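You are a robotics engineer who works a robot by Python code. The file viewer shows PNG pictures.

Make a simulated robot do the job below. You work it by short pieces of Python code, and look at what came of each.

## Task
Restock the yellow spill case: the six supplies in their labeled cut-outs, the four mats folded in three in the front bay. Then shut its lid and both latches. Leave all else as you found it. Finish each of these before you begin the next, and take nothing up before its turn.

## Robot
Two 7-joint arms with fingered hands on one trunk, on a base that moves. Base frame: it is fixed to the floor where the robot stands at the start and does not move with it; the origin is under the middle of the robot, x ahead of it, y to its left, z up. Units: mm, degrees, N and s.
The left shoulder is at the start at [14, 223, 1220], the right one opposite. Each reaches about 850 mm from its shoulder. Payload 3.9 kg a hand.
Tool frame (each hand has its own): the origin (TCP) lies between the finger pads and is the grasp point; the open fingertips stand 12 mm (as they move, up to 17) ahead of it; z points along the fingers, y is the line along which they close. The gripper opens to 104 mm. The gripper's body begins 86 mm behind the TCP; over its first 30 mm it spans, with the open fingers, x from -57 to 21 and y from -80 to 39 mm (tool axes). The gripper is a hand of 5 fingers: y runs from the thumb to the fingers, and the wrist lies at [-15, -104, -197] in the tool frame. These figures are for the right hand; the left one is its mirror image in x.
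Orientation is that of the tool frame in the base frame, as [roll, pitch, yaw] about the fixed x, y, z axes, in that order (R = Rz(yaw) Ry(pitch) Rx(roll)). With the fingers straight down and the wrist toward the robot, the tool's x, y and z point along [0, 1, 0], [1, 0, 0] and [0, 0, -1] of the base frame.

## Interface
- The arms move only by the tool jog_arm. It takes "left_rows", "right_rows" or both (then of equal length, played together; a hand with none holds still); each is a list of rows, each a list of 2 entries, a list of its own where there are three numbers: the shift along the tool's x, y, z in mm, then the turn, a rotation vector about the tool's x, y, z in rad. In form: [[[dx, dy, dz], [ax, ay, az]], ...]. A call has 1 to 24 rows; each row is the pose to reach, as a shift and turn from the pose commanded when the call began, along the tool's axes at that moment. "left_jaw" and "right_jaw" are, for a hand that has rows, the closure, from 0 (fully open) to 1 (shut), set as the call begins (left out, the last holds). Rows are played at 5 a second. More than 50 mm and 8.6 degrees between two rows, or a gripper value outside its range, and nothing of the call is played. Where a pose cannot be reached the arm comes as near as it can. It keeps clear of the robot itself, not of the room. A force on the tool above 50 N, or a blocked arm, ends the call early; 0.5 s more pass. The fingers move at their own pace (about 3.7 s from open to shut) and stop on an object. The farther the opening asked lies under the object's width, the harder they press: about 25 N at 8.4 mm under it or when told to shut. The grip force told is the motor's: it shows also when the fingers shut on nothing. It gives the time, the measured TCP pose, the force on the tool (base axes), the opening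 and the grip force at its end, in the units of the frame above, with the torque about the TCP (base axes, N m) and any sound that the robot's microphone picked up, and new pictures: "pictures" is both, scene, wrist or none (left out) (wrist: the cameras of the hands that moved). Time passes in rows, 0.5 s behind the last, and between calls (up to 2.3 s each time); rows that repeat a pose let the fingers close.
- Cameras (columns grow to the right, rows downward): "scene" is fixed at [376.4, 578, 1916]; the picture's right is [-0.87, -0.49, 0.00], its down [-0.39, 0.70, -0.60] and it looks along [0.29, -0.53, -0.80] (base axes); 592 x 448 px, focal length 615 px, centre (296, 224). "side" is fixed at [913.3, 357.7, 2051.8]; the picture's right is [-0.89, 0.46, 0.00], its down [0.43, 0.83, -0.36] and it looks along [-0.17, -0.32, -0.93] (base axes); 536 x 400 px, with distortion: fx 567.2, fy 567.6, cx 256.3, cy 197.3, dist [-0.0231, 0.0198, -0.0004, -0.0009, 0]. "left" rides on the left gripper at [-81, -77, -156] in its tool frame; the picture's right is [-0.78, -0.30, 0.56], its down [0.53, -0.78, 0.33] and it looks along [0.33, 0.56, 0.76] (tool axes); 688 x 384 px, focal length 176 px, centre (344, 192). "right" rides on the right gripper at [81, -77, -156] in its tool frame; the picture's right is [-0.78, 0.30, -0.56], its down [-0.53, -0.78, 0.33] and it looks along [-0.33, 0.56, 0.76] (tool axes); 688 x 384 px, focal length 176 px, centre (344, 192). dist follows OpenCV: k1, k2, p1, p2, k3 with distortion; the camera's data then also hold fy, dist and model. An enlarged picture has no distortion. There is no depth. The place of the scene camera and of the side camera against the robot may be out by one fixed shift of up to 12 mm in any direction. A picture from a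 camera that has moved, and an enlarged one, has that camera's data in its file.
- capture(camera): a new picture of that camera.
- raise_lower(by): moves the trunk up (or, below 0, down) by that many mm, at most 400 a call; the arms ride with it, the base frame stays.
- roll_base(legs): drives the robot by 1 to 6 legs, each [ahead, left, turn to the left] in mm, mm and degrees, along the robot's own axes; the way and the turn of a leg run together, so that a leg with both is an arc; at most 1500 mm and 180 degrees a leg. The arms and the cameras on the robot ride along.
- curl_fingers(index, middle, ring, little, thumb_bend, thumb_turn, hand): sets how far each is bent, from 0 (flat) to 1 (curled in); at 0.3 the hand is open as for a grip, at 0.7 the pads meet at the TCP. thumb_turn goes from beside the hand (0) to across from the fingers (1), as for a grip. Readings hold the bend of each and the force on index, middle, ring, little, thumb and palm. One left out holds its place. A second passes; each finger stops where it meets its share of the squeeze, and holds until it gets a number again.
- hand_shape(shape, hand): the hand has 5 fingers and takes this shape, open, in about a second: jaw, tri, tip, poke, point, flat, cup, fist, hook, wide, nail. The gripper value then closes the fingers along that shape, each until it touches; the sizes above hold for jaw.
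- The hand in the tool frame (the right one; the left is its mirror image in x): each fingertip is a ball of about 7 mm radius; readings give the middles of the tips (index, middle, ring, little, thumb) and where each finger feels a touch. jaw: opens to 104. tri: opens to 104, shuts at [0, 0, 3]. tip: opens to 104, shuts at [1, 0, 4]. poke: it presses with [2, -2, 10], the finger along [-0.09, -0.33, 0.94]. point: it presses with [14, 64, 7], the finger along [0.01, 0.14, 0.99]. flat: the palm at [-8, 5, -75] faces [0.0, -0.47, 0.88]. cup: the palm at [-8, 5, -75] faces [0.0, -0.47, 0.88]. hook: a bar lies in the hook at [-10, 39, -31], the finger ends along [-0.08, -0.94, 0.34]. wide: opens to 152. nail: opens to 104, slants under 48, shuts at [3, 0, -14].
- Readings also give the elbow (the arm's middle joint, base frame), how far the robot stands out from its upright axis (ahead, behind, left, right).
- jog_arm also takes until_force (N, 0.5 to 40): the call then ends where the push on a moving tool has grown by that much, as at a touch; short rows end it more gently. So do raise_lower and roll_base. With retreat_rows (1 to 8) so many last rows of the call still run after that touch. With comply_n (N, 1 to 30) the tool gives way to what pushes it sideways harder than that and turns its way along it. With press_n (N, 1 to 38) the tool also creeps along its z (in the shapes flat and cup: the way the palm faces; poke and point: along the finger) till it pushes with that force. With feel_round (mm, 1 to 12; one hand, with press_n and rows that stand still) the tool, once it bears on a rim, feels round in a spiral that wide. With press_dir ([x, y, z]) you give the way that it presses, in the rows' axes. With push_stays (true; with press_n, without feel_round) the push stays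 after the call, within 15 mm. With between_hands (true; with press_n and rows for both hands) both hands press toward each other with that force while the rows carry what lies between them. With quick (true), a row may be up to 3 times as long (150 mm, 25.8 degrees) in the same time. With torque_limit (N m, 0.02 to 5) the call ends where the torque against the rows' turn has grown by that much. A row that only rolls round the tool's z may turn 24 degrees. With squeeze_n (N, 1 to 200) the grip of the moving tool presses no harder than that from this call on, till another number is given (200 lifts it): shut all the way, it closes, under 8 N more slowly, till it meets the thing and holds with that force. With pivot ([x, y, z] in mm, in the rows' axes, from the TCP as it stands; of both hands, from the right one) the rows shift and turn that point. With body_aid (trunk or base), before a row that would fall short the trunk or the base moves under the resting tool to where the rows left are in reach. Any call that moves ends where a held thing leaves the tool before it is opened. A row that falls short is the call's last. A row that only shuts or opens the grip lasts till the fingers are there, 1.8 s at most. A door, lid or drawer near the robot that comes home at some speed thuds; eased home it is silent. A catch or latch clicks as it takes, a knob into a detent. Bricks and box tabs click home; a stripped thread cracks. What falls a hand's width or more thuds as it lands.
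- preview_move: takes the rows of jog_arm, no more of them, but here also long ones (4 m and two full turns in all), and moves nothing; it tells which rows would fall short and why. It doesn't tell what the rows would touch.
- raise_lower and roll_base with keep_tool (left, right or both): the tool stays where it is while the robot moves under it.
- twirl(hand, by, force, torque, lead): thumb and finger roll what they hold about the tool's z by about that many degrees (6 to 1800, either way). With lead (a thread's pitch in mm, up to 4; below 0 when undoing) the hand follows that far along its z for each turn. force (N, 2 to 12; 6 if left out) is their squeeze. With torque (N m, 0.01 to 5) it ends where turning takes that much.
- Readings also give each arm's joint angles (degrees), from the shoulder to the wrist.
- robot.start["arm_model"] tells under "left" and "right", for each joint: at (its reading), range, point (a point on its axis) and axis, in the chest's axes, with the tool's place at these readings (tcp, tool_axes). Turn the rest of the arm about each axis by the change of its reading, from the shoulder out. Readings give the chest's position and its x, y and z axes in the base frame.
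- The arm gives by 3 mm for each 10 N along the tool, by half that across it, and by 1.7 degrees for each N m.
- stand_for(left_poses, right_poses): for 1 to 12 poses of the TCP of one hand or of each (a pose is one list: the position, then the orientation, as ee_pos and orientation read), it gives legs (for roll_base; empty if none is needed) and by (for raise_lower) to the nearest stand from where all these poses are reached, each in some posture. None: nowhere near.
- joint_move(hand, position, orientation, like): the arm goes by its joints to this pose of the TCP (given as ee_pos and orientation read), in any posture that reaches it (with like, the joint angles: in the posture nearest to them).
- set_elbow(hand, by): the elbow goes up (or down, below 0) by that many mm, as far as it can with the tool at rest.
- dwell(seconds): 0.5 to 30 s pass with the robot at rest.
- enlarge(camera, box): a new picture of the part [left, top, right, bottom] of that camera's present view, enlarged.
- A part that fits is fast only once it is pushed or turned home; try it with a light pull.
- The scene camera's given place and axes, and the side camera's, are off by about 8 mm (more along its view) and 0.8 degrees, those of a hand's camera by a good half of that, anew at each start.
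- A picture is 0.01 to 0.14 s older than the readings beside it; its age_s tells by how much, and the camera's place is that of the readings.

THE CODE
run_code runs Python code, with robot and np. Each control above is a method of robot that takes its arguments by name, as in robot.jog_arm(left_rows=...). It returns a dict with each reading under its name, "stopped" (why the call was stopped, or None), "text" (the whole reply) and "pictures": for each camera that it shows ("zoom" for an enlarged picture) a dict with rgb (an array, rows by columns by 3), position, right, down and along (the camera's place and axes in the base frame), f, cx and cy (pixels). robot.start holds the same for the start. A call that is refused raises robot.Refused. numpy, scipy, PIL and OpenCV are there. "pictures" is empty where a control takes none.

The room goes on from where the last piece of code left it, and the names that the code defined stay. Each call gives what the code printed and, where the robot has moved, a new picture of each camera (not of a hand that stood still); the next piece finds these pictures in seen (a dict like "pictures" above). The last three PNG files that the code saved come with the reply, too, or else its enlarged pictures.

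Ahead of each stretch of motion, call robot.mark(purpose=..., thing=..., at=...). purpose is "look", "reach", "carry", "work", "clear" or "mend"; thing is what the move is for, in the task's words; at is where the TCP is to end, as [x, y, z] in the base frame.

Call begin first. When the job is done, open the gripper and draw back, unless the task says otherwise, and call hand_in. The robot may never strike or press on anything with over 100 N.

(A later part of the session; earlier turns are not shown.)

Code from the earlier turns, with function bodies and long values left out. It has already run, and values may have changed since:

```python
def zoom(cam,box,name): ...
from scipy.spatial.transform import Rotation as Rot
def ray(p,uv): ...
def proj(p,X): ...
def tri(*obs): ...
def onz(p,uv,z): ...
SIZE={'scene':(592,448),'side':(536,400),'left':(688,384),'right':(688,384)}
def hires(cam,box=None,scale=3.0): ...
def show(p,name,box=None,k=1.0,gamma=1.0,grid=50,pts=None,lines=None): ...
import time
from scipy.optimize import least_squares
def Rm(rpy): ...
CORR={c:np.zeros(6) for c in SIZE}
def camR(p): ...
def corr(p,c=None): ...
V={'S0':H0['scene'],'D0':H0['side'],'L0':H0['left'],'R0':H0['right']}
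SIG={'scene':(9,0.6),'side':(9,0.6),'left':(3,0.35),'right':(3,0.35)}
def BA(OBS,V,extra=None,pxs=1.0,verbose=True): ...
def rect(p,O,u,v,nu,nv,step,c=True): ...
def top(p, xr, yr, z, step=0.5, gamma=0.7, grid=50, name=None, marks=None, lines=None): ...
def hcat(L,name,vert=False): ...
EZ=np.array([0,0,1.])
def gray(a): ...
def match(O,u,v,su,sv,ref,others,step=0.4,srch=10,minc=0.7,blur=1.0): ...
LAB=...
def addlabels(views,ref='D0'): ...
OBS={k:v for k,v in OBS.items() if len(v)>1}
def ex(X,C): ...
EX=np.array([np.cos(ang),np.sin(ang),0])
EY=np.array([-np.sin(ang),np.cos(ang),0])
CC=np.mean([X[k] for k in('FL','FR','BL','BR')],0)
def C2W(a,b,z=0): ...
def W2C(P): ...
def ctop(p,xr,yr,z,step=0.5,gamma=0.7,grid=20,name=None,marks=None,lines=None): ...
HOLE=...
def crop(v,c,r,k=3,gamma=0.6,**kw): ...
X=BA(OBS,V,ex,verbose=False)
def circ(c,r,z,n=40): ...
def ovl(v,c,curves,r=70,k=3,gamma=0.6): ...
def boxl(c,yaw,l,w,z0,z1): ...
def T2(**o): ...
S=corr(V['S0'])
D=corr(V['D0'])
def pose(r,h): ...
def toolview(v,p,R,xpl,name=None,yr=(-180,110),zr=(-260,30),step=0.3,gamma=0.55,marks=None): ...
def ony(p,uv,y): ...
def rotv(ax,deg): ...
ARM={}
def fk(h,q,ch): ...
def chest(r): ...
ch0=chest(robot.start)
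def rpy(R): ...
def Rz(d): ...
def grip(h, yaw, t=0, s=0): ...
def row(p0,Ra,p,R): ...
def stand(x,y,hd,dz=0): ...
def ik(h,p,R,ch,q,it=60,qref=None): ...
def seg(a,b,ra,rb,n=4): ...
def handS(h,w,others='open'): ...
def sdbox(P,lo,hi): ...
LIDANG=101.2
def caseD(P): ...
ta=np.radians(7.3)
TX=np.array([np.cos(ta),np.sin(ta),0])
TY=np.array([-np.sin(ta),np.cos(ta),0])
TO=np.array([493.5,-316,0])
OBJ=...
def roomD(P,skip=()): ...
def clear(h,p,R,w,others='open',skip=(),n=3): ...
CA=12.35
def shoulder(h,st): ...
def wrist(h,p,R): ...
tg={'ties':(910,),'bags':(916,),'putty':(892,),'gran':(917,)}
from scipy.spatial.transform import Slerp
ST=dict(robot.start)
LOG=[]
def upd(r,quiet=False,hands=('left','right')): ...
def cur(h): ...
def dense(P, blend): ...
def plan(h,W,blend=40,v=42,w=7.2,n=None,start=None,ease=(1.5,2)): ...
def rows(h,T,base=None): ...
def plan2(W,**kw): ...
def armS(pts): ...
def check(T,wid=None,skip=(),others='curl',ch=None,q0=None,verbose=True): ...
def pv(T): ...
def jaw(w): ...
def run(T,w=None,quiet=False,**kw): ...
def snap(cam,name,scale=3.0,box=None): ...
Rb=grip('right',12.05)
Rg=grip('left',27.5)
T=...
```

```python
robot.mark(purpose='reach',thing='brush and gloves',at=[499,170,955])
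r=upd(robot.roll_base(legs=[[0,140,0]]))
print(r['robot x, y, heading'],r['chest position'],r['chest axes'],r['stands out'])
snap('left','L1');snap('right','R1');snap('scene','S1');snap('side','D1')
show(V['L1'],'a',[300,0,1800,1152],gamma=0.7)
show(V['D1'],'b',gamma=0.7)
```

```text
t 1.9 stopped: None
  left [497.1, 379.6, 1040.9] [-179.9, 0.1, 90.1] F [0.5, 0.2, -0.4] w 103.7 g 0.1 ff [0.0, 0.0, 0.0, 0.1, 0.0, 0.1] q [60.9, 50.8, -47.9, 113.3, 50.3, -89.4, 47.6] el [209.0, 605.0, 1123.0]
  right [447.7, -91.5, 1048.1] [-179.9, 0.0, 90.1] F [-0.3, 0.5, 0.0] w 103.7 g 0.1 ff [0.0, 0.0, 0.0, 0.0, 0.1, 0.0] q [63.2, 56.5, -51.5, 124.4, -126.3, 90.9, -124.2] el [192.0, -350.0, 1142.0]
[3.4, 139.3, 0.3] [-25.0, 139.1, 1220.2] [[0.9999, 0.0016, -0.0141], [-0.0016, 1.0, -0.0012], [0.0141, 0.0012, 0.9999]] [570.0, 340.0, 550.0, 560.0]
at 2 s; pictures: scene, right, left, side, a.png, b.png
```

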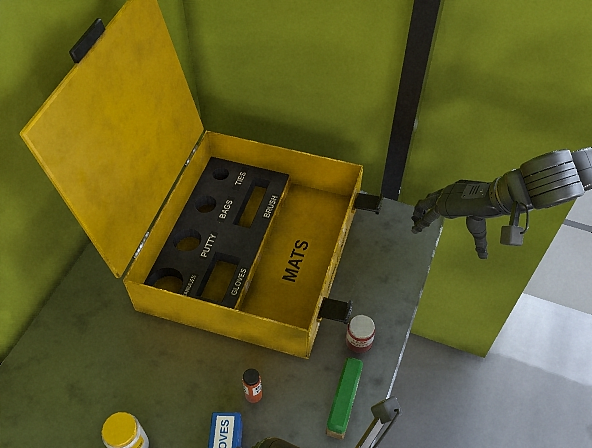

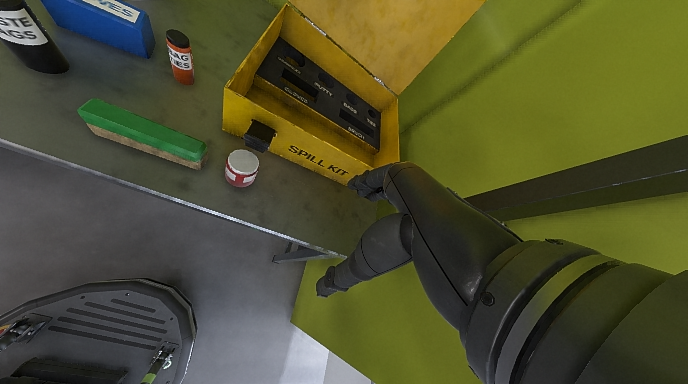

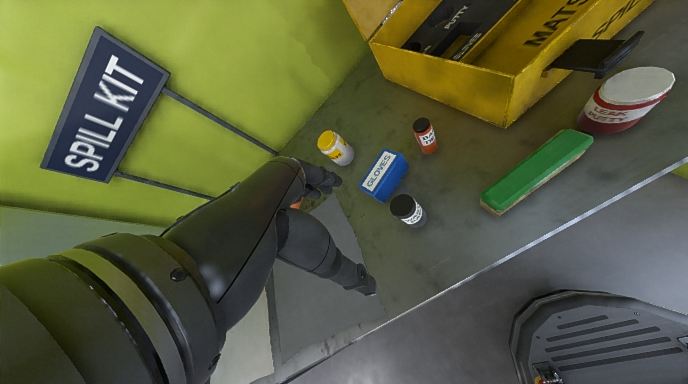

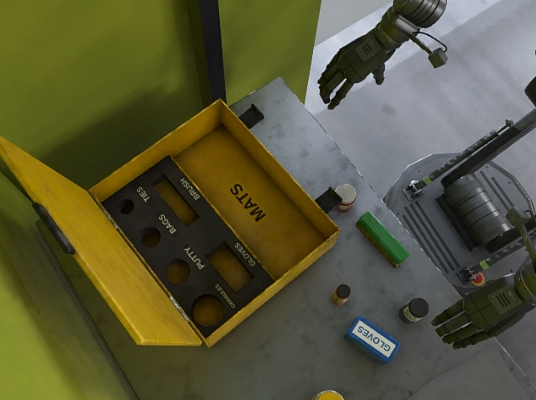

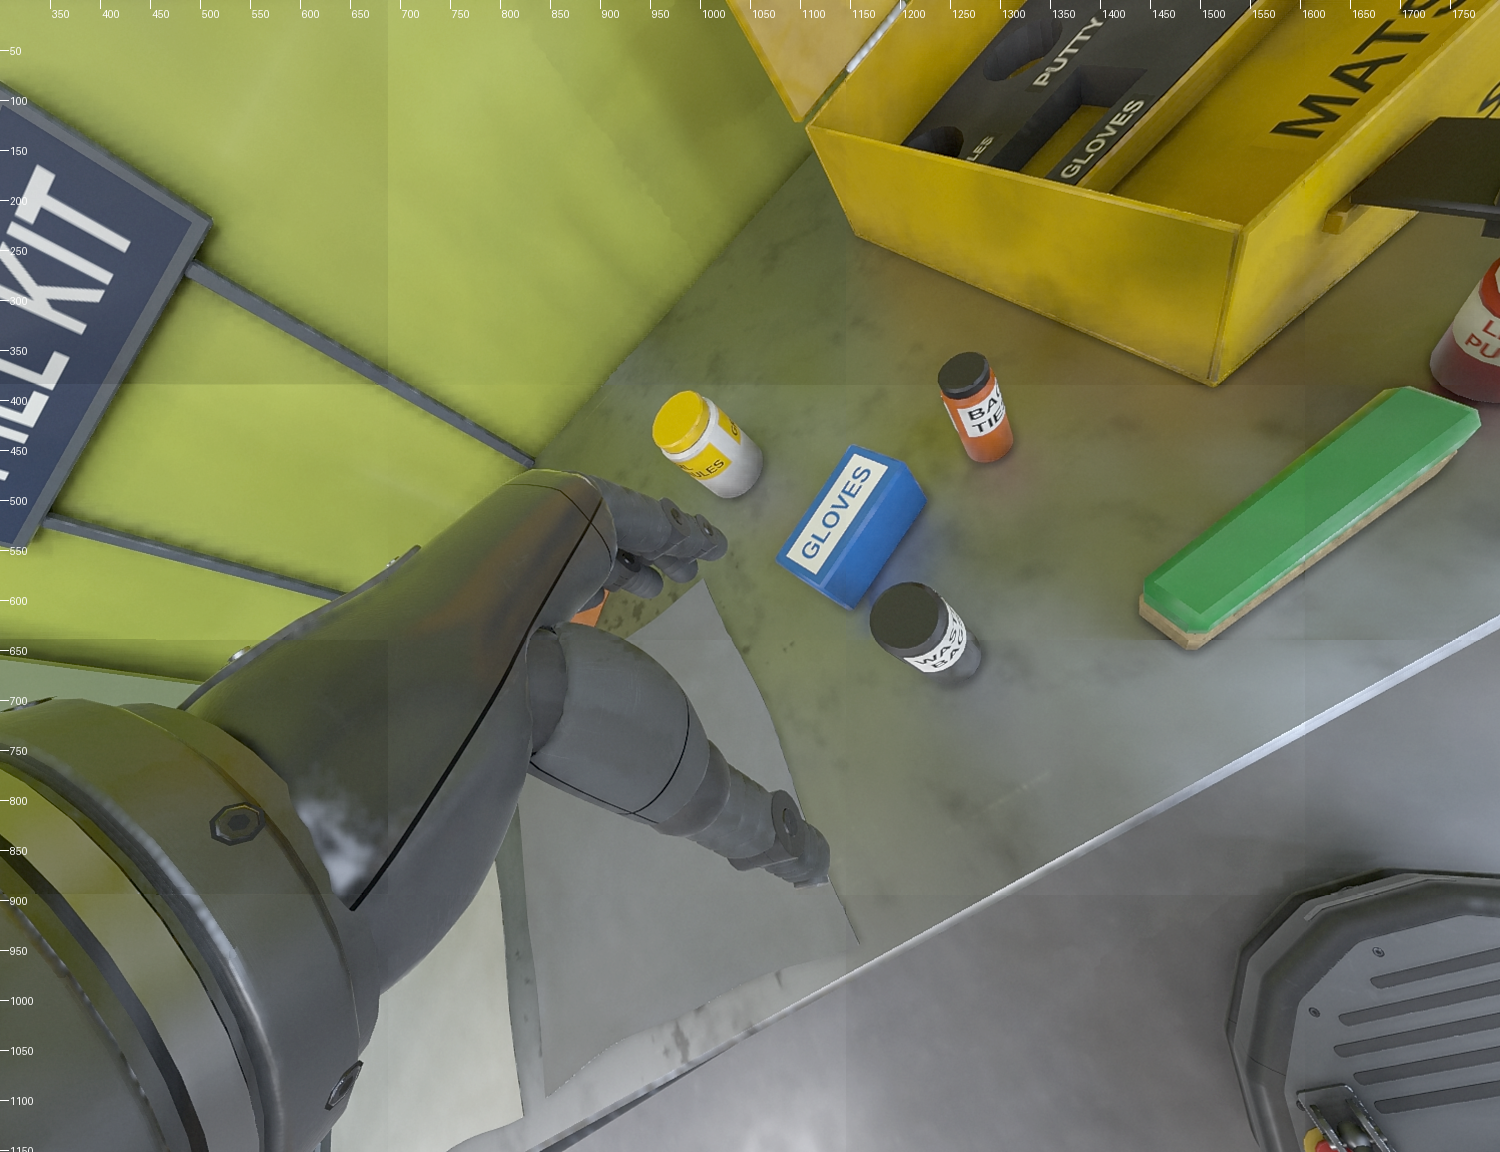

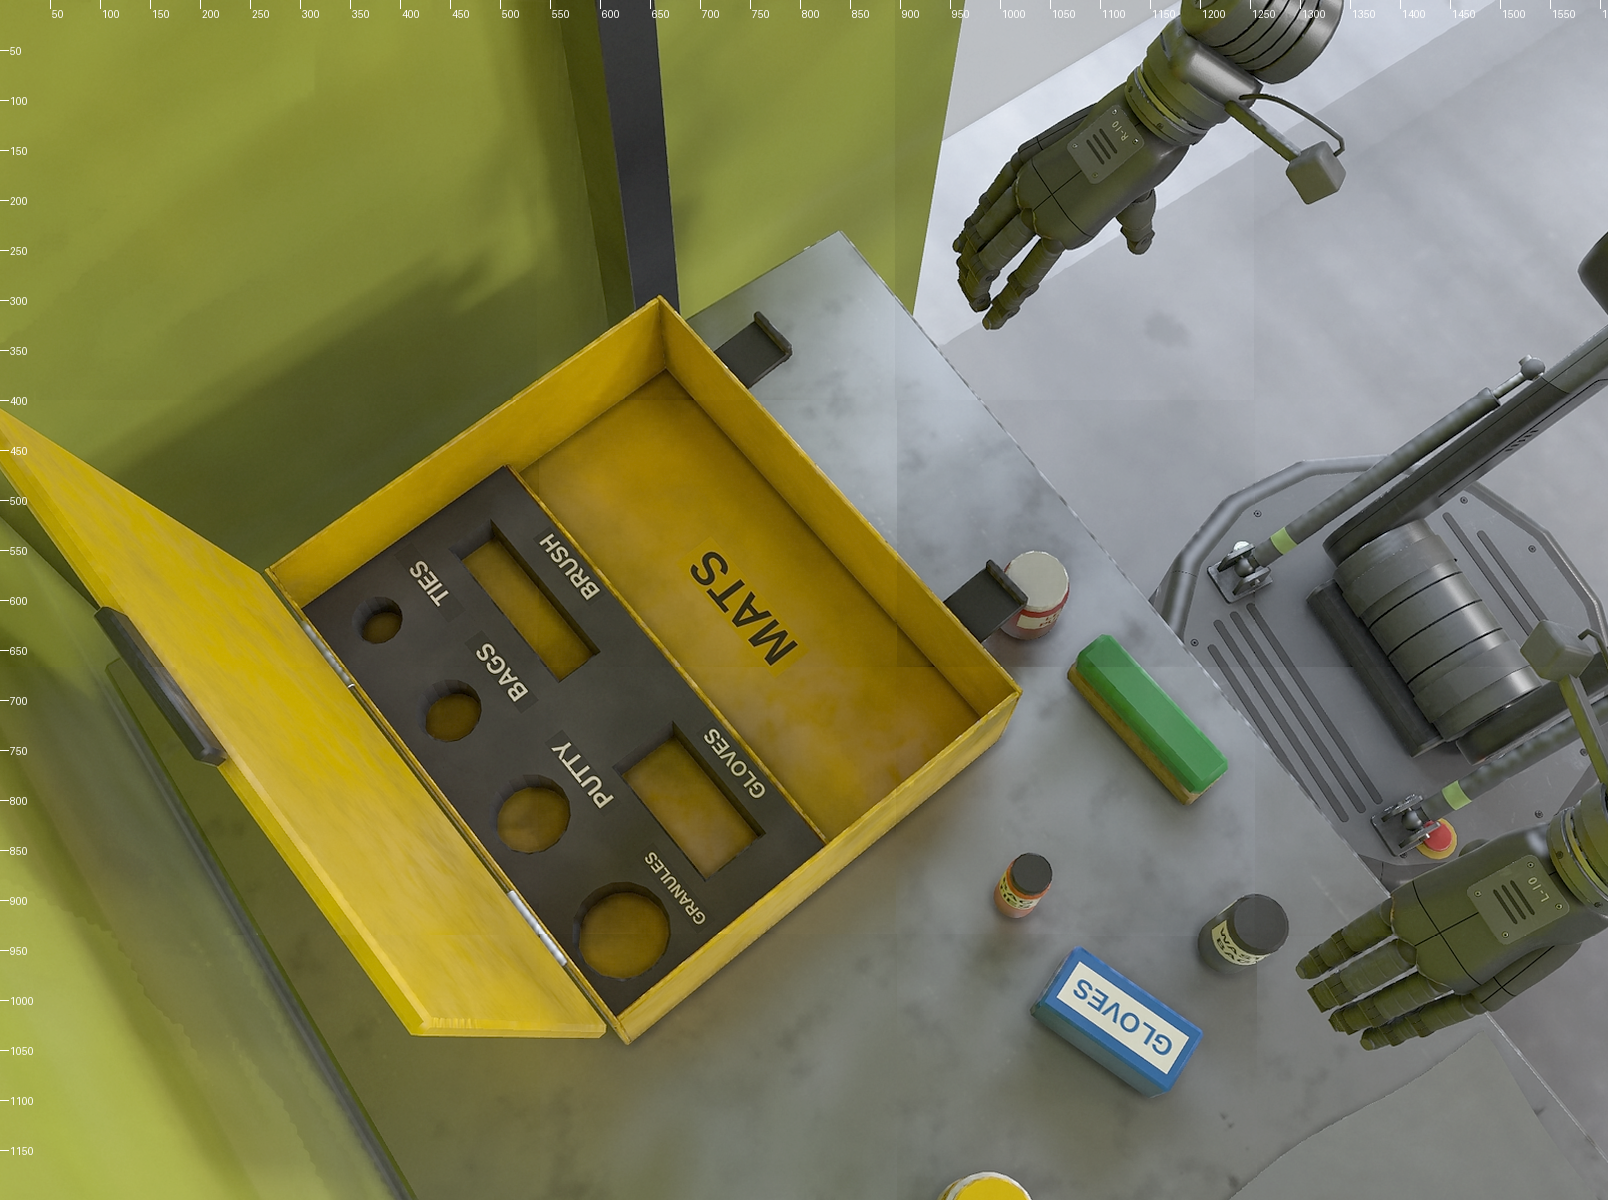

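```python
def addv(views,feats=None,minc=0.85,srch=8):
    F={'t'+n:(-EY,-EX,su,sv,'D0') for n,(O,su,sv) in LAB.items()}
    F['tMATS']=(-EY,-EX,110,44,'D0');F['tSP0']=(-EY,-EZ,80,40,'R0');F['tSP1']=(-EY,-EZ,80,40,'R0')
    F.update(XF)
    for n,(u,v,su,sv,ref) in F.items():
        if feats and n not in feats: continue
        # template centred on the reference observation
        o_,d_=ray(corr(V[ref]),OBS[n][ref]);nn=np.cross(u,v);O=o_+d_*((X[n]-o_)@nn)/(d_@nn)
        o,i=match(O,u,v,su,sv,ref,views,srch=srch,minc=minc)
        good={k:np.round(val[0],1).tolist() for k,val in i.items() if val[0]!='no'}
        if good: print(n,good)
        for k in good: OBS[n][k]=o[k]
XF={}
gu=Rz(27.5)[:,0];gv=Rz(27.5)[:,1]
o,i=match(np.array([633.5,345.6,893]),-gv,-gu,92,36,'D0',['L1']);print(i);OBS['tGL']=o;X['tGL']=np.array([633.5,345.6,893.])
addv(['L1','R1'])
OBS['FL']['L1']=(1242,228);OBS['FLb']['L1']=(1213+300,387);OBS['FL']['L1']=(1242+300,228);OBS['BL']['L1']=(1106,126);OBS['BLb']['L1']=(1155,235)
OBS['ties']['L1']=(1263,372)
OBS['bags']={'D0':(1260.5,922.5),'L1':(1204,615)}
OBS['gran']={'S0':(356.5,1285),'L1':(978,418)}
X=BA(OBS,V,ex)
```

```text
{'L1': ([1.2000000476837158, 0.20000000298023224], 0.99)}
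tTIES {'R1': [1.3, -0.7]}
tBAGS {'R1': [1.4, -0.8]}
tPUTTY {'L1': [1.9, -0.2], 'R1': [1.4, -0.8]}
tGLOVES {'L1': [1.8, -0.3], 'R1': [1.4, -0.4]}
tBRUSH {'R1': [1.2, -0.4]}
tSP0 {'R1': [1.0, -0.3]}
tSP1 {'R1': [0.8, -0.3]}
scene [3.17, 2.19, 24.03, -0.04, 0.24, 0.02]
side [0.37, 4.71, -0.93, 0.06, 0.2, -0.31]
left [1.06, 0.03, 0.95, 0.02, -0.38, 0.43]
right [0.72, -1.13, -3.01, -0.26, 0.09, 0.69]
FL [594.5 127.4 951.5] {'S0': [2.6, 3.8], 'D0': [-1.0, 0.9], 'L0': [-0.3, -2.6], 'R0': [0.9, -1.5], 'L1': [1.3, 2.4]}
FR [ 676.  -263.7  951. ] {'S0': [0.4, 0.0], 'D0': [-0.0, -0.3], 'R0': [0.1, -0.7]}
BL [934.2 199.6 951.3] {'S0': [0.6, -1.2], 'L0': [-0.4, -0.1], 'L1': [-0.6, 1.2]}
BR [1017.7 -190.2  951.6] {'S0': [-1.3, 0.3], 'D0': [0.7, -0.2], 'R0': [1.0, 1.0]}
FLb [593.3 127.5 842.4] {'L0': [-0.4, 0.2], 'R0': [0.1, 0.6], 'L1': [-0.4, -0.7]}
foFR [ 829.3 -224.9  877.3] {'S0': [1.3, 1.1], 'D0': [-1.4, -0.2], 'R0': [-0.1, -1.1]}
foBR [1012.  -187.2  877. ] {'S0': [0.9, -0.1], 'D0': [-0.2, 0.8], 'R0': [0.2, -0.2]}
brFL [830.4 -56.3 875.4] {'S0': [-2.8, 0.2], 'D0': [0.2, -1.9], 'L0': [0.6, 0.2], 'R0': [-0.7, -0.0]}
brBL [867.2 -48.9 874.9] {'S0': [0.4, 0.4], 'D0': [-0.3, 0.8], 'L0': [0.7, -0.2], 'R0': [0.2, -0.5]}
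brFR [ 856.8 -186.   879.6] {'S0': [-0.7, 0.2], 'D0': [1.0, 0.4], 'R0': [2.6, 0.4]}
tab [ 491.  -313.3  840.9] {'S0': [0.3, -2.0], 'D0': [-0.2, 0.0], 'R0': [-2.1, -0.1]}
putty [526.6  48.8 903.6] {'S0': [0.8, 0.3], 'D0': [1.3, -1.2], 'L0': [-1.3, -0.2], 'R0': [0.7, 0.1]}
ties [644.9 234.  923.5] {'S0': [0.0, 0.6], 'D0': [-0.2, -0.2], 'L0': [-0.5, -0.8], 'L1': [0.4, 0.2]}
BLb [934.6 200.5 842.6] {'D0': [0.0, 0.5], 'S0': [0.4, -0.2], 'L1': [-0.0, -0.0]}
tTIES [ 919.1 -163.5  875.1] {'D0': [-0.0, -0.2], 'S0': [-0.2, 0.2], 'R0': [-0.2, 0.0], 'R1': [0.2, 0.1]}
tBAGS [898.9 -75.6 875.1] {'D0': [-0.0, -0.0], 'S0': [-0.2, 0.1], 'L0': [0.1, -0.1], 'R0': [-0.3, 0.1], 'R1': [0.1, 0.1]}
tPUTTY [879.5  21.  875.1] {'D0': [-0.0, -0.2], 'S0': [-0.2, -0.0], 'L0': [0.1, -0.3], 'R0': [-0.4, 0.3], 'L1': [-0.3, 0.1], 'R1': [0.1, 0.2]}
tGRAN [858.3 116.7 875.1] {'D0': [0.0, -0.2], 'S0': [-0.2, -0.1], 'L0': [-0.2, -0.3], 'R0': [-0.5, 0.4]}
tGLOVES [780.3  63.5 875. ] {'D0': [0.1, -0.2], 'S0': [-0.1, -0.2], 'L0': [0.2, -0.3], 'R0': [-0.6, 0.1], 'L1': [-0.3, -0.1], 'R1': [0.0, 0.0]}
tBRUSH [ 820.9 -127.9  875.1] {'D0': [0.0, -0.1], 'S0': [-0.2, 0.0], 'L0': [0.2, -0.0], 'R0': [-0.3, -0.1], 'R1': [0.2, -0.0]}
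tMATS [722.3 -45.6 847.3] {'D0': [0.2, 0.2], 'S0': [-0.4, -0.0], 'L0': [0.3, -0.0]}
tSP0 [624.8 -25.1 888.3] {'R0': [-0.1, 0.2], 'L0': [-0.0, -0.0], 'R1': [0.1, -0.1]}
tSP1 [ 643.3 -112.4  889.2] {'R0': [-0.1, 0.1], 'L0': [0.0, 0.1], 'R1': [0.3, -0.1]}
glA [640.1 297.7 896.8] {'D0': [-0.1, -0.0], 'S0': [-0.2, -0.5], 'L0': [-0.1, 1.0]}
glB [665.9 311.  896.6] {'D0': [0.3, 0.1], 'S0': [-0.2, -0.2], 'L0': [0.2, 0.1]}
bA [522.1 112.2 893.3] {'D0': [-0.5, 0.7], 'L0': [0.4, -0.6], 'R0': [-0.5, 0.2]}
bB [501.2 108.2 892.5] {'L0': [-0.2, -0.7], 'R0': [-0.3, 0.5]}
bC [498.2 230.  892.4] {'S0': [-0.7, -0.6], 'L0': [0.2, 0.9]}
bD [476.4 225.5 893.2] {'S0': [-0.3, -0.2], 'L0': [0.1, 0.3]}
tGL [633.4 342.3 896.2] {'D0': [0.1, 0.1], 'L1': [0.1, -0.1]}
bags [529.7 332.6 932.5] {'D0': [-0.0, -0.0], 'L1': [-0.0, 0.0]}
gran [779.8 411.2 930.3] {'S0': [-0.0, -0.2], 'L1': [-0.1, 0.3]}
at 2 s; pictures: none, as the robot has not moved
```

```python
robot.mark(purpose='reach',thing='brush and gloves',at=[499,169,958])
r=upd(robot.hand_shape(shape='tri',hand='right'),hands=('right',));print(r['right_bend'],r['right_fingertips'])
r=upd(robot.hand_shape(shape='tri',hand='left'),hands=('left',));print(r['left_bend'],r['left_fingertips'])
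T=plan2({'left':[([610,350,1020],grip('left',20)),([633.4,342.5,962],Rg)],'right':[([490,110,1035],Rb),([499.4,169,958],Rb)]},blend=70)
check(T,{'left':76,'right':62},others='open');pv(T)
r=run(T,{'left':76,'right':62})
print(r['left_fingertips'],r['right_fingertips'])
snap('left','L2');snap('right','R2');snap('scene','S2');snap('side','D2')
show(V['L2'],'a',[300,0,1800,1152],gamma=0.7)
show(V['R2'],'b',[200,0,1700,1152],gamma=0.7)
```

```text
t 2.8 stopped: None
  right [447.7, -93.3, 1047.8] [-179.9, 0.0, 90.1] F [0.0, 0.6, -0.2] w 102.2 g 0.0 ff [0.1, 0.1, 0.1, 0.0, 0.1, 0.0] q [63.2, 56.5, -51.5, 124.4, -126.3, 90.9, -124.2] el [192.0, -350.0, 1142.0]
[0.31, 0.3, 0.93, 0.93, 0.3, 0.97] [[8.9, 57.4, 3.4], [-8.5, 59.3, 4.1], [-24.7, -7.4, -52.5], [-37.5, -9.0, -56.6], [-0.1, -59.1, 1.8]]
t 3.7 stopped: None
  left [497.0, 378.0, 1041.2] [-179.9, 0.0, 90.1] F [0.4, 0.6, -0.3] w 101.9 g 0.0 ff [0.0, 0.1, 0.1, 0.0, 0.0, 0.0] q [60.9, 50.7, -47.9, 113.4, 50.3, -89.4, 47.6] el [210.0, 605.0, 1123.0]
[0.31, 0.3, 0.93, 0.93, 0.3, 0.97] [[-9.1, 58.0, 2.9], [8.8, 59.0, 4.2], [24.8, -7.1, -51.7], [36.8, -8.7, -56.8], [-0.4, -58.9, 1.8]]
left n 9 ikerr 0.1 q [ 66.  25. -58.  74.  28. -87.  64.] elbow [ 294.  483. 1102.] [((49, 8), 'bags'), ((61, 8), 'gloves'), ((79, 8), 'gran'), ((86, 8), 'ties'), ((112, 8), 'table')]
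right n 9 ikerr 0.0 q [  65.   14.  -70.   97. -146.   86. -120.] elbow [ 308. -148. 1088.] [((33, 8), 'front'), ((33, 8), 'lw'), ((61, 8), 'brush'), ((68, 8), 'latchL'), ((95, 8), 'putty')]
arm-arm 66
preview: ['every row is in reach']
t 6.7 stopped: None
  left [632.6, 343.2, 963.4] [179.9, -0.1, 117.5] F [0.7, 0.4, -0.3] w 74.9 g 0.0 ff [0.0, 0.0, 0.1, 0.0, 0.1, 0.0] q [65.2, 24.9, -56.3, 75.4, 27.2, -88.1, 63.7] el [292.0, 484.0, 1099.0]
  right [498.4, 169.8, 959.9] [180.0, -0.1, 102.1] F [0.2, 0.5, 0.0] w 63.4 g 0.0 ff [0.0, 0.1, 0.0, 0.0, 0.0, 0.1] q [65.3, 14.5, -70.3, 97.8, -146.2, 86.9, -119.6] el [308.0, -149.0, 1088.0]
   * left joints allow a turn about the tool's z of : [110.0, -60.0]
   * right joints allow a turn about the tool's z of : [80.0, -40.0]
[[-8.0, 44.5, 3.6], [8.5, 45.5, 4.2], [24.4, -7.0, -54.9], [35.4, -7.2, -62.1], [0.2, -45.2, 3.2]] [[9.8, 37.5, 4.2], [-8.5, 39.4, 4.0], [-25.8, -7.2, -55.1], [-36.4, -8.2, -61.7], [0.6, -39.2, 3.7]]
at 7 s; pictures: scene, right, left, side, a.png, b.png
```

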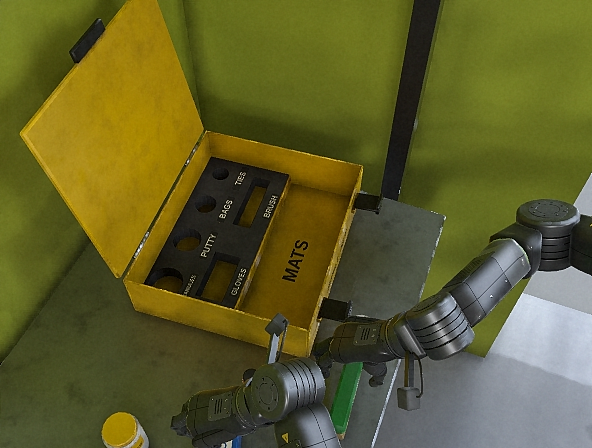

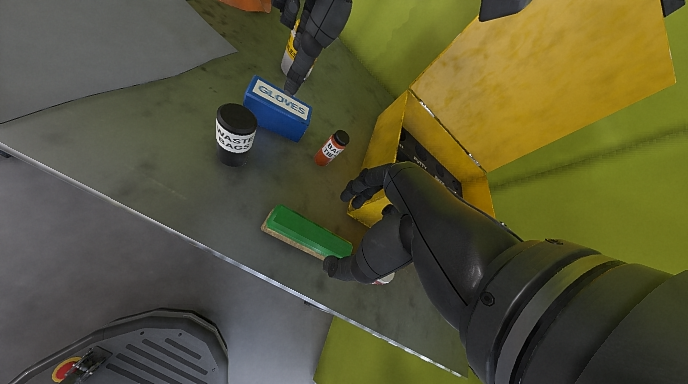

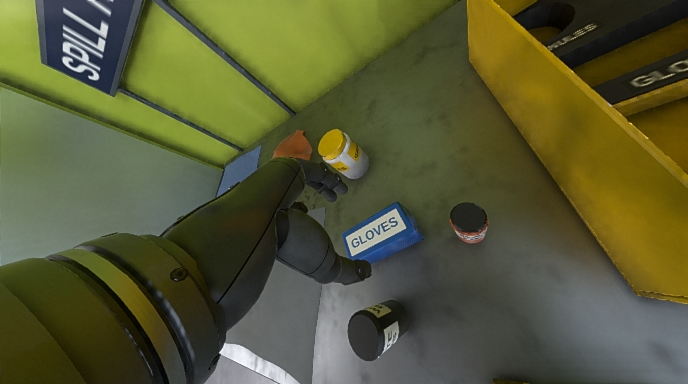

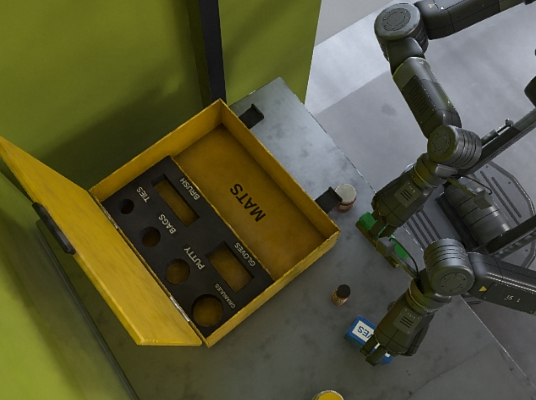

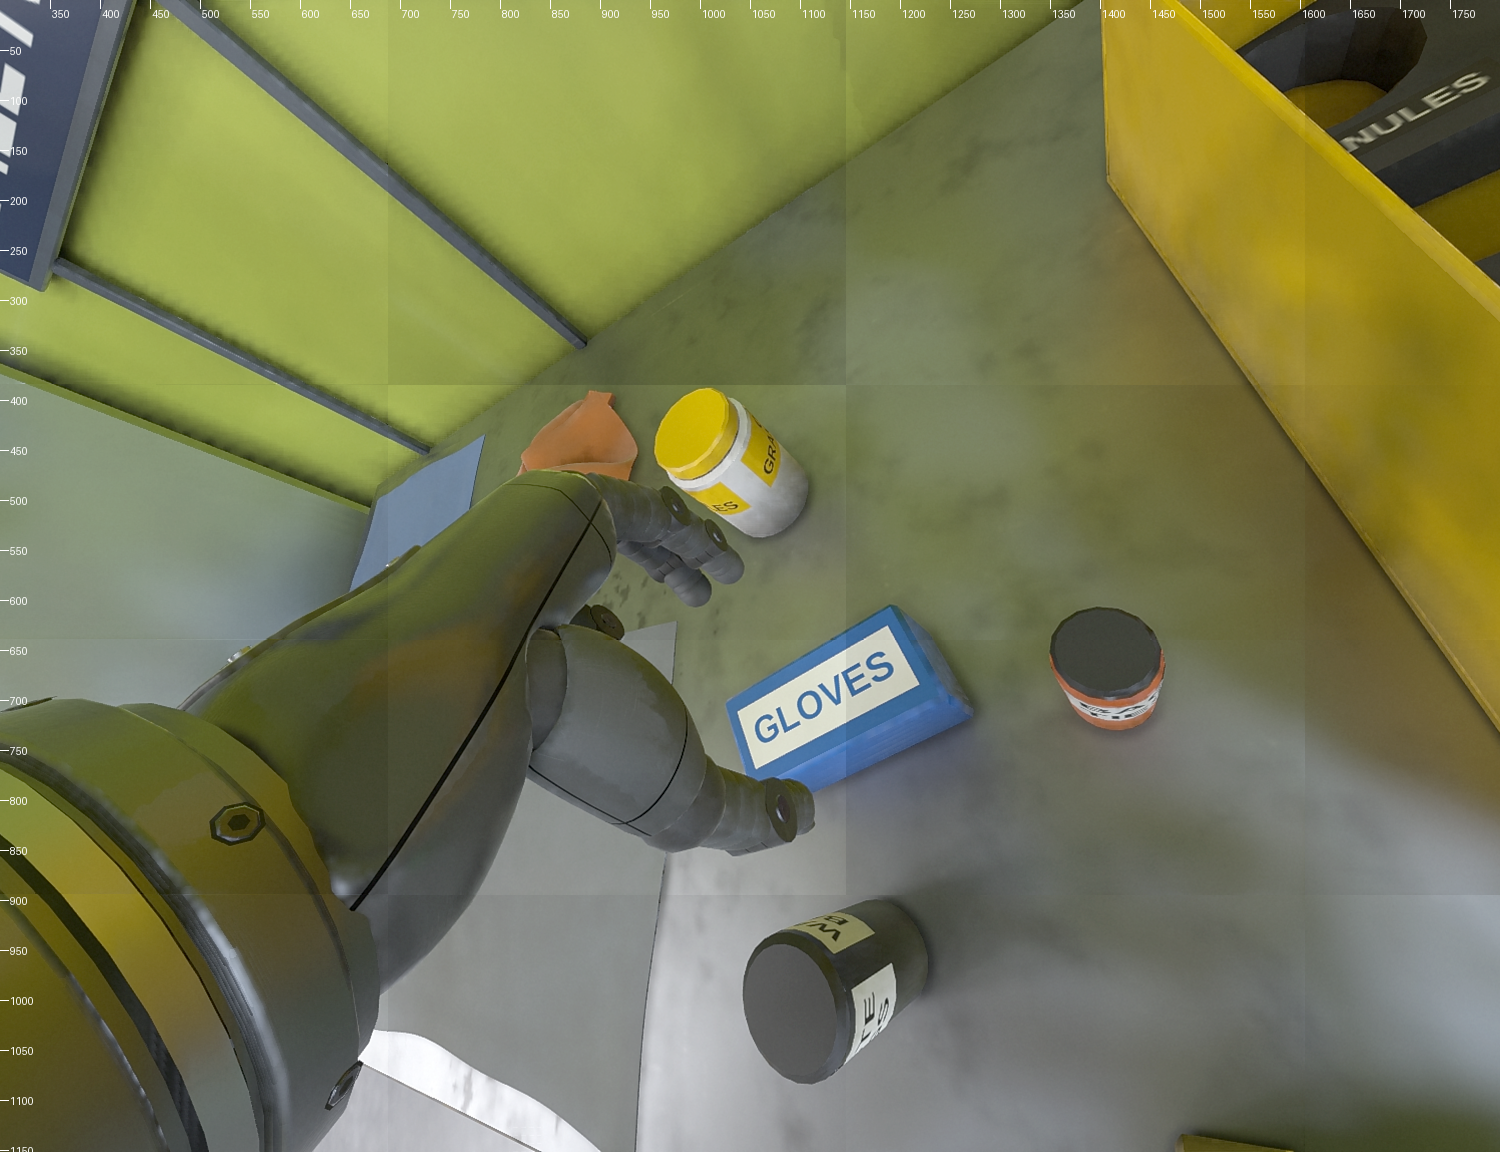

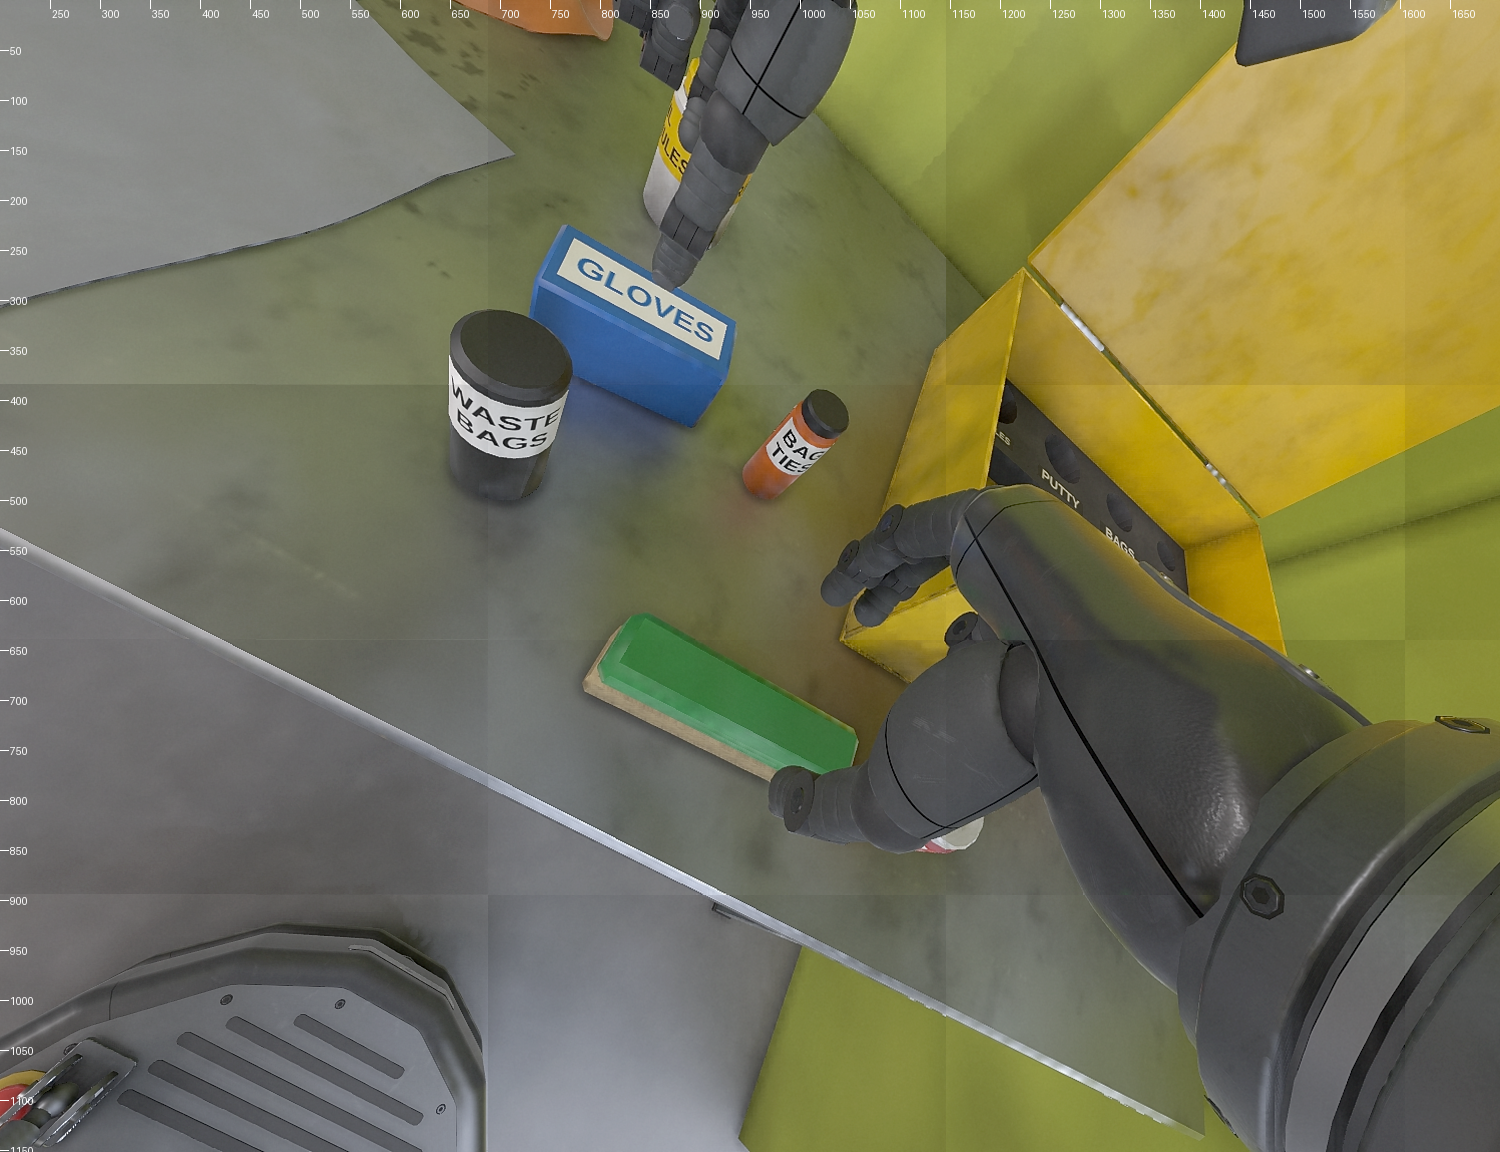

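```python
from scipy.sparse import lil_matrix
PV={}
def corr(p,c=None,pv_=None):
    c=(CORR[p['cam']] if c is None else c)+(PV.get(p.get('name'),0) if pv_ is None else pv_)
    R=camR(p);R2=R@Rot.from_rotvec(np.radians(c[3:])).as_matrix()
    q=dict(p);q['position']=np.array(p['position'])+R@c[:3]
    q['right'],q['down'],q['along']=R2.T
    return q
def snap(cam,name,scale=3.0,box=None):
    V[name]=hires(cam,box,scale);V[name]['st']=dict(ST);V[name]['name']=name;return V[name]
for k in V: V[k]['name']=k
def BA(OBS,V,extra=None,verbose=True,show_=()):
    names=[n for n in OBS if len(OBS[n])>1];cams=list(SIZE)
    X0=np.array([tri(*[(corr(V[v]),uv) for v,uv in OBS[n].items()])[0] for n in names])
    byv={}
    for i,n in enumerate(names):
        for v,uv in OBS[n].items(): byv.setdefault(v,[]).append((i,uv,0.4 if n[0]=='t' and n not in('tab','ties') else 1.0))
    hv=[v for v in byv if V[v]['cam'] in('left','right')];o0=24+6*len(hv)
    x0=np.r_[np.concatenate([CORR[c] for c in cams]),np.zeros(6*len(hv)),X0.ravel()]
    arr={v:([a[0] for a in l],np.array([a[1] for a in l]),np.array([a[2] for a in l])[:,None]*V[v]['f']/({'scene':615.4,'side':567.2}.get(V[v]['cam'],176.5)*3)) for v,l in byv.items()}
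    def res(x):
        C={c:x[6*i:6*i+6] for i,c in enumerate(cams)};X=x[o0:].reshape(-1,3);r=[]
        Pv={v:x[24+6*i:30+6*i] for i,v in enumerate(hv)}
        for v,(ii,uv,s) in arr.items():
            q=corr(V[v],C[V[v]['cam']],Pv.get(v,0));r.append(((proj(q,X[ii])-uv)/s).ravel())
        for c in cams: r.append(C[c][:3]/SIG[c][0]);r.append(C[c][3:]/SIG[c][1])
        for v in hv: r.append(Pv[v][:3]/0.7);r.append(Pv[v][3:]/0.09)
        if extra: r.append(np.array(extra(dict(zip(names,X)),C)).ravel())
        return np.concatenate(r)
    o=least_squares(res,x0,loss='soft_l1',f_scale=2,max_nfev=25,x_scale='jac')
    for i,c in enumerate(cams): CORR[c]=o.x[6*i:6*i+6]
    for i,v in enumerate(hv): PV[v]=o.x[24+6*i:30+6*i]
    X=dict(zip(names,o.x[o0:].reshape(-1,3)))
    for c in cams: print(c,np.round(CORR[c],2).tolist())
    print({v:np.round(PV[v],2).tolist() for v in hv[-4:]})
    for n in names:
        if verbose or n in show_: print(n,X[n],{v:np.round(proj(corr(V[v]),X[n])-uv,1).tolist() for v,uv in OBS[n].items()})
    return X
XF['tGL']=(-gv,-gu,92,36,'D0')
addv(['L2','R2'],srch=10)
OBS['ties']['L2']=(1405,648);OBS['bags']['L2']=(1090,1007);OBS['bags']['R2']=(712,348);OBS['ties']['R2']=(1027,411);OBS['gran']['L2']=(991,427)
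OBS['BLb']['L2']=(1408,181);OBS['BL']['R2']=(1223,267);OBS['BLb']['R2']=(1135,350);OBS['FLb']['R2']=(1040,641);OBS['BR']['R2']=(1460,519)
OBS['bC']['R2']=(842,618);OBS['bD']['R2']=(820,662)
OBS['m1']={'L0':(986,1006),'D0':(1485,1035),'L1':(1161,945)}
OBS['m2']={'L1':(1004,580),'L2':(976,621),'R2':(715,154)}
t=time.time();X=BA(OBS,V,ex);print(time.time()-t)
```

```text
tPUTTY {'R2': [-0.3, 1.9]}
tGL {'L2': [-0.3, -0.8], 'R2': [0.7, 0.5]}
scene [2.43, 1.26, 23.49, -0.09, 0.17, -0.13]
side [2.1, 6.96, -1.79, 0.09, 0.06, -0.45]
left [1.0, -0.67, 1.46, -0.1, -0.45, 0.37]
right [0.9, -2.94, -2.01, -0.27, 0.05, 0.52]
{'L1': [0.06, 0.1, -0.05, 0.02, -0.06, 0.03], 'R2': [-0.12, -0.19, -0.13, 0.01, -0.04, 0.05], 'L2': [0.04, 0.25, 0.32, -0.0, 0.03, 0.01], 'R1': [0.14, 0.08, -0.07, -0.02, 0.02, -0.01]}
FL [595.7 127.9 950.8] {'S0': [2.9, 4.1], 'D0': [-0.9, 0.8], 'L0': [-0.6, -2.1], 'R0': [1.1, -1.7], 'L1': [1.6, 2.3]}
FR [ 678.5 -263.2  950.4] {'S0': [0.4, 0.1], 'D0': [-0.0, -0.1], 'R0': [0.2, -0.7]}
BL [935.7 201.2 950.6] {'S0': [0.6, -1.2], 'L0': [-0.6, -0.0], 'L1': [-0.7, 1.4], 'R2': [0.3, 0.1]}
BR [1020.3 -188.4  951.2] {'S0': [-1.7, 0.0], 'D0': [0.7, 0.3], 'R0': [1.3, 0.1], 'R2': [-0.6, 4.0]}
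FLb [594.5 128.  841.4] {'L0': [-0.4, 0.5], 'R0': [0.3, 0.7], 'L1': [0.3, -0.7], 'R2': [-0.5, -1.4]}
foFR [ 831.8 -224.1  876.3] {'S0': [1.4, 1.1], 'D0': [-1.3, -0.1], 'R0': [0.0, -1.1]}
foBR [1014.7 -186.   875.8] {'S0': [1.0, -0.2], 'D0': [-0.1, 1.0], 'R0': [0.4, -0.2]}
brFL [832.4 -55.4 874.4] {'S0': [-2.5, 0.2], 'D0': [0.3, -2.0], 'L0': [0.5, 0.3], 'R0': [-0.4, -0.0]}
brBL [869.3 -47.9 873.8] {'S0': [0.6, 0.4], 'D0': [-0.3, 0.8], 'L0': [0.6, -0.1], 'R0': [0.5, -0.6]}
brFR [ 859.2 -185.1  878.6] {'S0': [-0.6, 0.2], 'D0': [1.1, 0.5], 'R0': [2.8, 0.4]}
tab [ 493.4 -313.7  839.9] {'S0': [0.3, -2.0], 'D0': [-0.1, 0.1], 'R0': [-1.9, -0.0]}
putty [527.9  49.  903.1] {'S0': [1.2, 0.3], 'D0': [1.6, -1.5], 'L0': [-1.7, -0.0], 'R0': [1.0, 0.0]}
ties [646.4 234.9 922.9] {'S0': [-0.7, 0.6], 'D0': [-0.6, 0.4], 'L0': [-0.9, -1.0], 'L1': [-0.0, 0.1], 'L2': [-0.0, 1.0], 'R2': [1.0, 0.7]}
BLb [936.1 201.7 841.3] {'D0': [-0.3, 0.3], 'S0': [0.8, -0.3], 'L1': [0.6, 0.2], 'L2': [-0.7, -0.4], 'R2': [-0.3, 0.0]}
tTIES [ 921.6 -162.5  874. ] {'D0': [0.0, -0.0], 'S0': [-0.1, 0.1], 'R0': [0.0, 0.0], 'R1': [0.1, 0.1]}
tBAGS [901.  -74.6 874. ] {'D0': [-0.0, 0.0], 'S0': [-0.0, 0.0], 'L0': [0.0, 0.0], 'R0': [-0.0, 0.0], 'R1': [0.0, 0.0]}
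tPUTTY [881.4  22.1 874. ] {'D0': [-0.1, -0.1], 'S0': [0.0, 0.0], 'L0': [0.0, -0.0], 'R0': [-0.2, 0.1], 'L1': [-0.2, 0.0], 'R1': [-0.1, 0.1], 'R2': [0.3, -0.1]}
tGRAN [859.9 117.8 874. ] {'D0': [-0.1, -0.1], 'S0': [-0.0, -0.0], 'L0': [-0.1, -0.1], 'R0': [-0.2, 0.1]}
tGLOVES [782.   64.4 873.9] {'D0': [-0.0, -0.1], 'S0': [-0.0, -0.1], 'L0': [0.1, -0.0], 'R0': [-0.2, 0.0], 'L1': [-0.1, -0.2], 'R1': [-0.1, -0.0]}
tBRUSH [ 823.1 -127.1  874. ] {'D0': [-0.0, -0.1], 'S0': [-0.1, 0.0], 'L0': [-0.0, 0.1], 'R0': [0.0, 0.0], 'R1': [0.1, 0.0]}
tMATS [724.2 -45.1 846.3] {'D0': [0.2, 0.1], 'S0': [-0.2, -0.1], 'L0': [0.2, 0.0]}
tSP0 [626.1 -24.7 888. ] {'R0': [-0.0, 0.0], 'L0': [-0.0, -0.0], 'R1': [0.0, -0.0]}
tSP1 [ 644.8 -111.8  888.9] {'R0': [-0.0, 0.0], 'L0': [0.0, 0.0], 'R1': [0.1, -0.0]}
glA [641.  298.5 896.2] {'D0': [-0.1, 0.1], 'S0': [-0.2, -0.5], 'L0': [-0.1, 0.9]}
glB [666.8 311.9 896.1] {'D0': [0.3, 0.2], 'S0': [-0.1, -0.2], 'L0': [0.2, 0.1]}
bA [523.2 112.4 892.7] {'D0': [-0.2, 0.4], 'L0': [0.2, -0.4], 'R0': [-0.3, 0.2]}
bB [502.3 108.3 892.1] {'L0': [-0.2, -0.6], 'R0': [-0.3, 0.5]}
bC [498.9 230.6 891.2] {'S0': [-0.5, 0.4], 'L0': [0.2, 1.3], 'R2': [1.1, -0.0]}
bD [477.4 225.5 892.8] {'S0': [-0.0, -0.8], 'L0': [0.2, -0.3], 'R2': [-0.8, -0.2]}
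tGL [634.2 343.1 896.2] {'D0': [0.3, -0.0], 'L1': [0.2, -0.4], 'L2': [0.3, -0.2], 'R2': [-0.6, -0.2]}
bags [530.2 333.5 930.7] {'D0': [0.1, 0.6], 'L1': [0.8, 1.4], 'L2': [-1.3, -0.0], 'R2': [1.7, 0.4]}
gran [780.4 412.6 930.9] {'S0': [-0.2, -0.5], 'L1': [-0.7, 0.1], 'L2': [0.2, 0.6]}
m1 [402.4 467.  838.2] {'L0': [1.2, 1.0], 'D0': [-0.7, -0.5], 'L1': [-2.3, -0.2]}
m2 [695.8 484.8 842.4] {'L1': [-0.7, -1.5], 'L2': [0.1, 0.3], 'R2': [-0.6, 0.4]}
0.45735907554626465
at 7 s; pictures: none, as the robot has not moved
```

```python
OLD={'tTIES':[924.9,-163.4],'tBAGS':[903.8,-74.8],'tPUTTY':[883.6,22.6],'tGRAN':[861.5,119.1],'tGLOVES':[783.1,65.0],'tBRUSH':[825.3,-128.1]}
OLDC={k:W2C(np.r_[v,0])[:2] for k,v in OLD.items()};HOLE0=dict(HOLE)
def fitcase():
    global CC,EX,EY,CA,HOLE,FZ
    a=np.array([complex(*OLDC[k]) for k in OLDC]);b=np.array([complex(*X[k][:2]) for k in OLDC])
    s=np.vdot(a-a.mean(),b-b.mean())/np.vdot(a-a.mean(),a-a.mean());t=b.mean()-s*a.mean()
    CA=np.degrees(np.angle(s));CC=np.array([t.real,t.imag,0]);EX=Rz(CA)[:,0];EY=Rz(CA)[:,1]
    HOLE={k:(v[0]*abs(s),v[1]*abs(s)) for k,v in HOLE0.items()};FZ=np.mean([X[k][2] for k in OLDC])
    print('case',CC,round(CA,2),round(abs(s),4),round(FZ,1),{k:np.round(C2W(*v)[:2],1).tolist() for k,v in HOLE.items()})
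fitcase();TZ=841.
_roomD=roomD
def roomD(P,skip=()): return _roomD(P-np.array([0,0,3.]),skip)
OBJ.update(putty=('c',X['putty'][:2],25,900),ties=('c',X['ties'][:2],15,920),bags=('c',X['bags'][:2],20,928),gran=('c',X['gran'][:2],30,928))
def handS(h,w,others='curl'):
    S=[];ty=-(w/2+7)
    S+=seg((0,ty,3),(0,ty*0.65-17,-19),7.5,9,3)+seg((0,ty*0.65-17,-19),(0,ty*0.3-27,-55),9,13,3)+seg((0,ty*0.3-27,-55),(0,-32,-88),16,18,3)
    def fin(x,w,dz=0,bul=0):
        k=w/104.;tp=(x,w/2+7,4+dz);dip=(x,20+34*k+bul*0.6,-8+dz);pip=(x,29+18*k+bul,-30+dz);mcp=(x-2,22,-80+dz)
        return seg(tp,dip,7.5,8.5,2)+seg(dip,pip,8.5,9,3)+seg(pip,mcp,9,12,4)
    if others=='curl':
        S+=fin(9,w)+fin(-9,w,0,8)
        for x,dz in((-27,0),(-41,-8)): S+=seg((x,22,-80+dz),(x,20,-32+dz),11,9,3)+seg((x,20,-32+dz),(x+1,-4,-34+dz),9,8.5,3)+seg((x+1,-4,-34+dz),(x+2,-7,-55+dz),8.5,7,2)
    else: S+=fin(6,w)+fin(-11,w,0,10)+fin(-28,w,-3,12)+fin(-44,w,-18,4)
    for x in(6,-15,-40): S+=seg((x,18,-84),(x*0.6-6,-50,-125),17,22,4)
    S+=seg((-15,-62,-142),(-15,-104,-197),33,45,3)
    S+=[np.array([86,-84,-166,26])]+seg((-5,-80,-165),(80,-84,-166),10,10,4)
    S=np.array(S)
    if h=='left':S[:,0]*=-1
    return S
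def hold(hs,n): return {h:[cur(h)]*n for h in hs}
pg=np.array([634.2,343.1,887]);pb=np.array([500.4,169.2,886.3])
robot.mark(purpose='reach',thing='brush and gloves',at=pb.tolist())
T=plan2({'left':[(pg,Rg)],'right':[(pb,Rb)]},v=25)
check(T,{'left':66,'right':52})
r=run(T,{'left':66,'right':50})
r=run({'left':[(pg,Rg)]*4,'right':[(pb,Rb)]*4},{'left':30,'right':14},squeeze_n=18)
print(r['left_fingertips'],r['right_fingertips'])
```

```text
case [807.5 -30.6   0. ] 12.13 0.9911 874.0 {'gran': [905.7, 135.2], 'putty': [928.1, 31.3], 'bags': [948.7, -64.7], 'ties': [967.7, -153.2], 'gloves': [823.8, 73.7], 'brush': [865.3, -118.6]}
left n 5 ikerr 0.2 q [ 59.  23. -59.  70.  24. -79.  66.] elbow [ 283.  476. 1069.] [((8, 3), 'gloves'), ((34, 4), 'table'), ((35, 4), 'bags'), ((73, 4), 'ties'), ((75, 3), 'gran')]
right n 5 ikerr 0.1 q [  59.   15.  -75.   93. -152.   78. -119.] elbow [ 292. -149. 1056.] [((9, 4), 'brush'), ((34, 4), 'table'), ((52, 4), 'front'), ((52, 4), 'lw'), ((54, 4), 'putty')]
arm-arm 65
t 8.1 stopped: None
  left [633.8, 343.4, 886.9] [179.9, -0.1, 117.5] F [0.0, 0.0, -0.2] w 66.6 g 0.0 ff [0.0, 0.0, 0.0, 0.0, 0.0, 0.0] q [59.7, 23.7, -59.2, 70.4, 23.8, -79.3, 66.6] el [281.0, 477.0, 1070.0]
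  right [500.6, 168.8, 885.9] [180.0, -0.1, 102.1] F [0.2, 0.3, 0.1] w 50.0 g 0.0 ff [0.0, 0.0, 0.1, 0.1, 0.0, 0.1] q [59.9, 15.0, -75.4, 93.2, -151.9, 78.2, -117.9] el [293.0, -151.0, 1059.0]
   * left joints allow a turn about the tool's z of : [100.0, -60.0]
   * right joints allow a turn about the tool's z of : [80.0, -40.0]
t 9.4 stopped: None
  left [634.6, 342.4, 886.2] [180.0, 0.4, 117.5] F [0.1, 0.0, -0.2] w 41.0 g 17.7 ff [8.5, 9.4, 0.0, 0.1, 17.9, 0.0] q [59.6, 23.7, -59.0, 70.3, 23.9, -78.9, 66.7] el [281.0, 477.0, 1070.0]
  right [500.6, 168.9, 886.2] [179.9, 0.3, 102.1] F [-0.2, 0.2, 0.4] w 25.6 g 18.3 ff [9.3, 8.1, 0.0, 0.0, 17.4, 0.1] q [60.1, 14.9, -75.6, 93.2, -152.2, 78.6, -117.8] el [293.0, -150.0, 1060.0]
   * left joints allow a turn about the tool's z of : [100.0, -60.0]
   * right joints allow a turn about the tool's z of : [80.0, -40.0]
[[-9.4, 26.9, 3.3], [9.6, 25.9, 4.2], [25.5, -7.6, -58.7], [36.1, -8.0, -65.6], [-1.1, -30.5, 3.5]] [[7.9, 20.4, 3.7], [-9.2, 19.9, 4.0], [-24.6, -6.8, -60.4], [-36.2, -8.5, -65.9], [-0.2, -22.0, 3.0]]
at 9 s; pictures: scene, right, left, side
```

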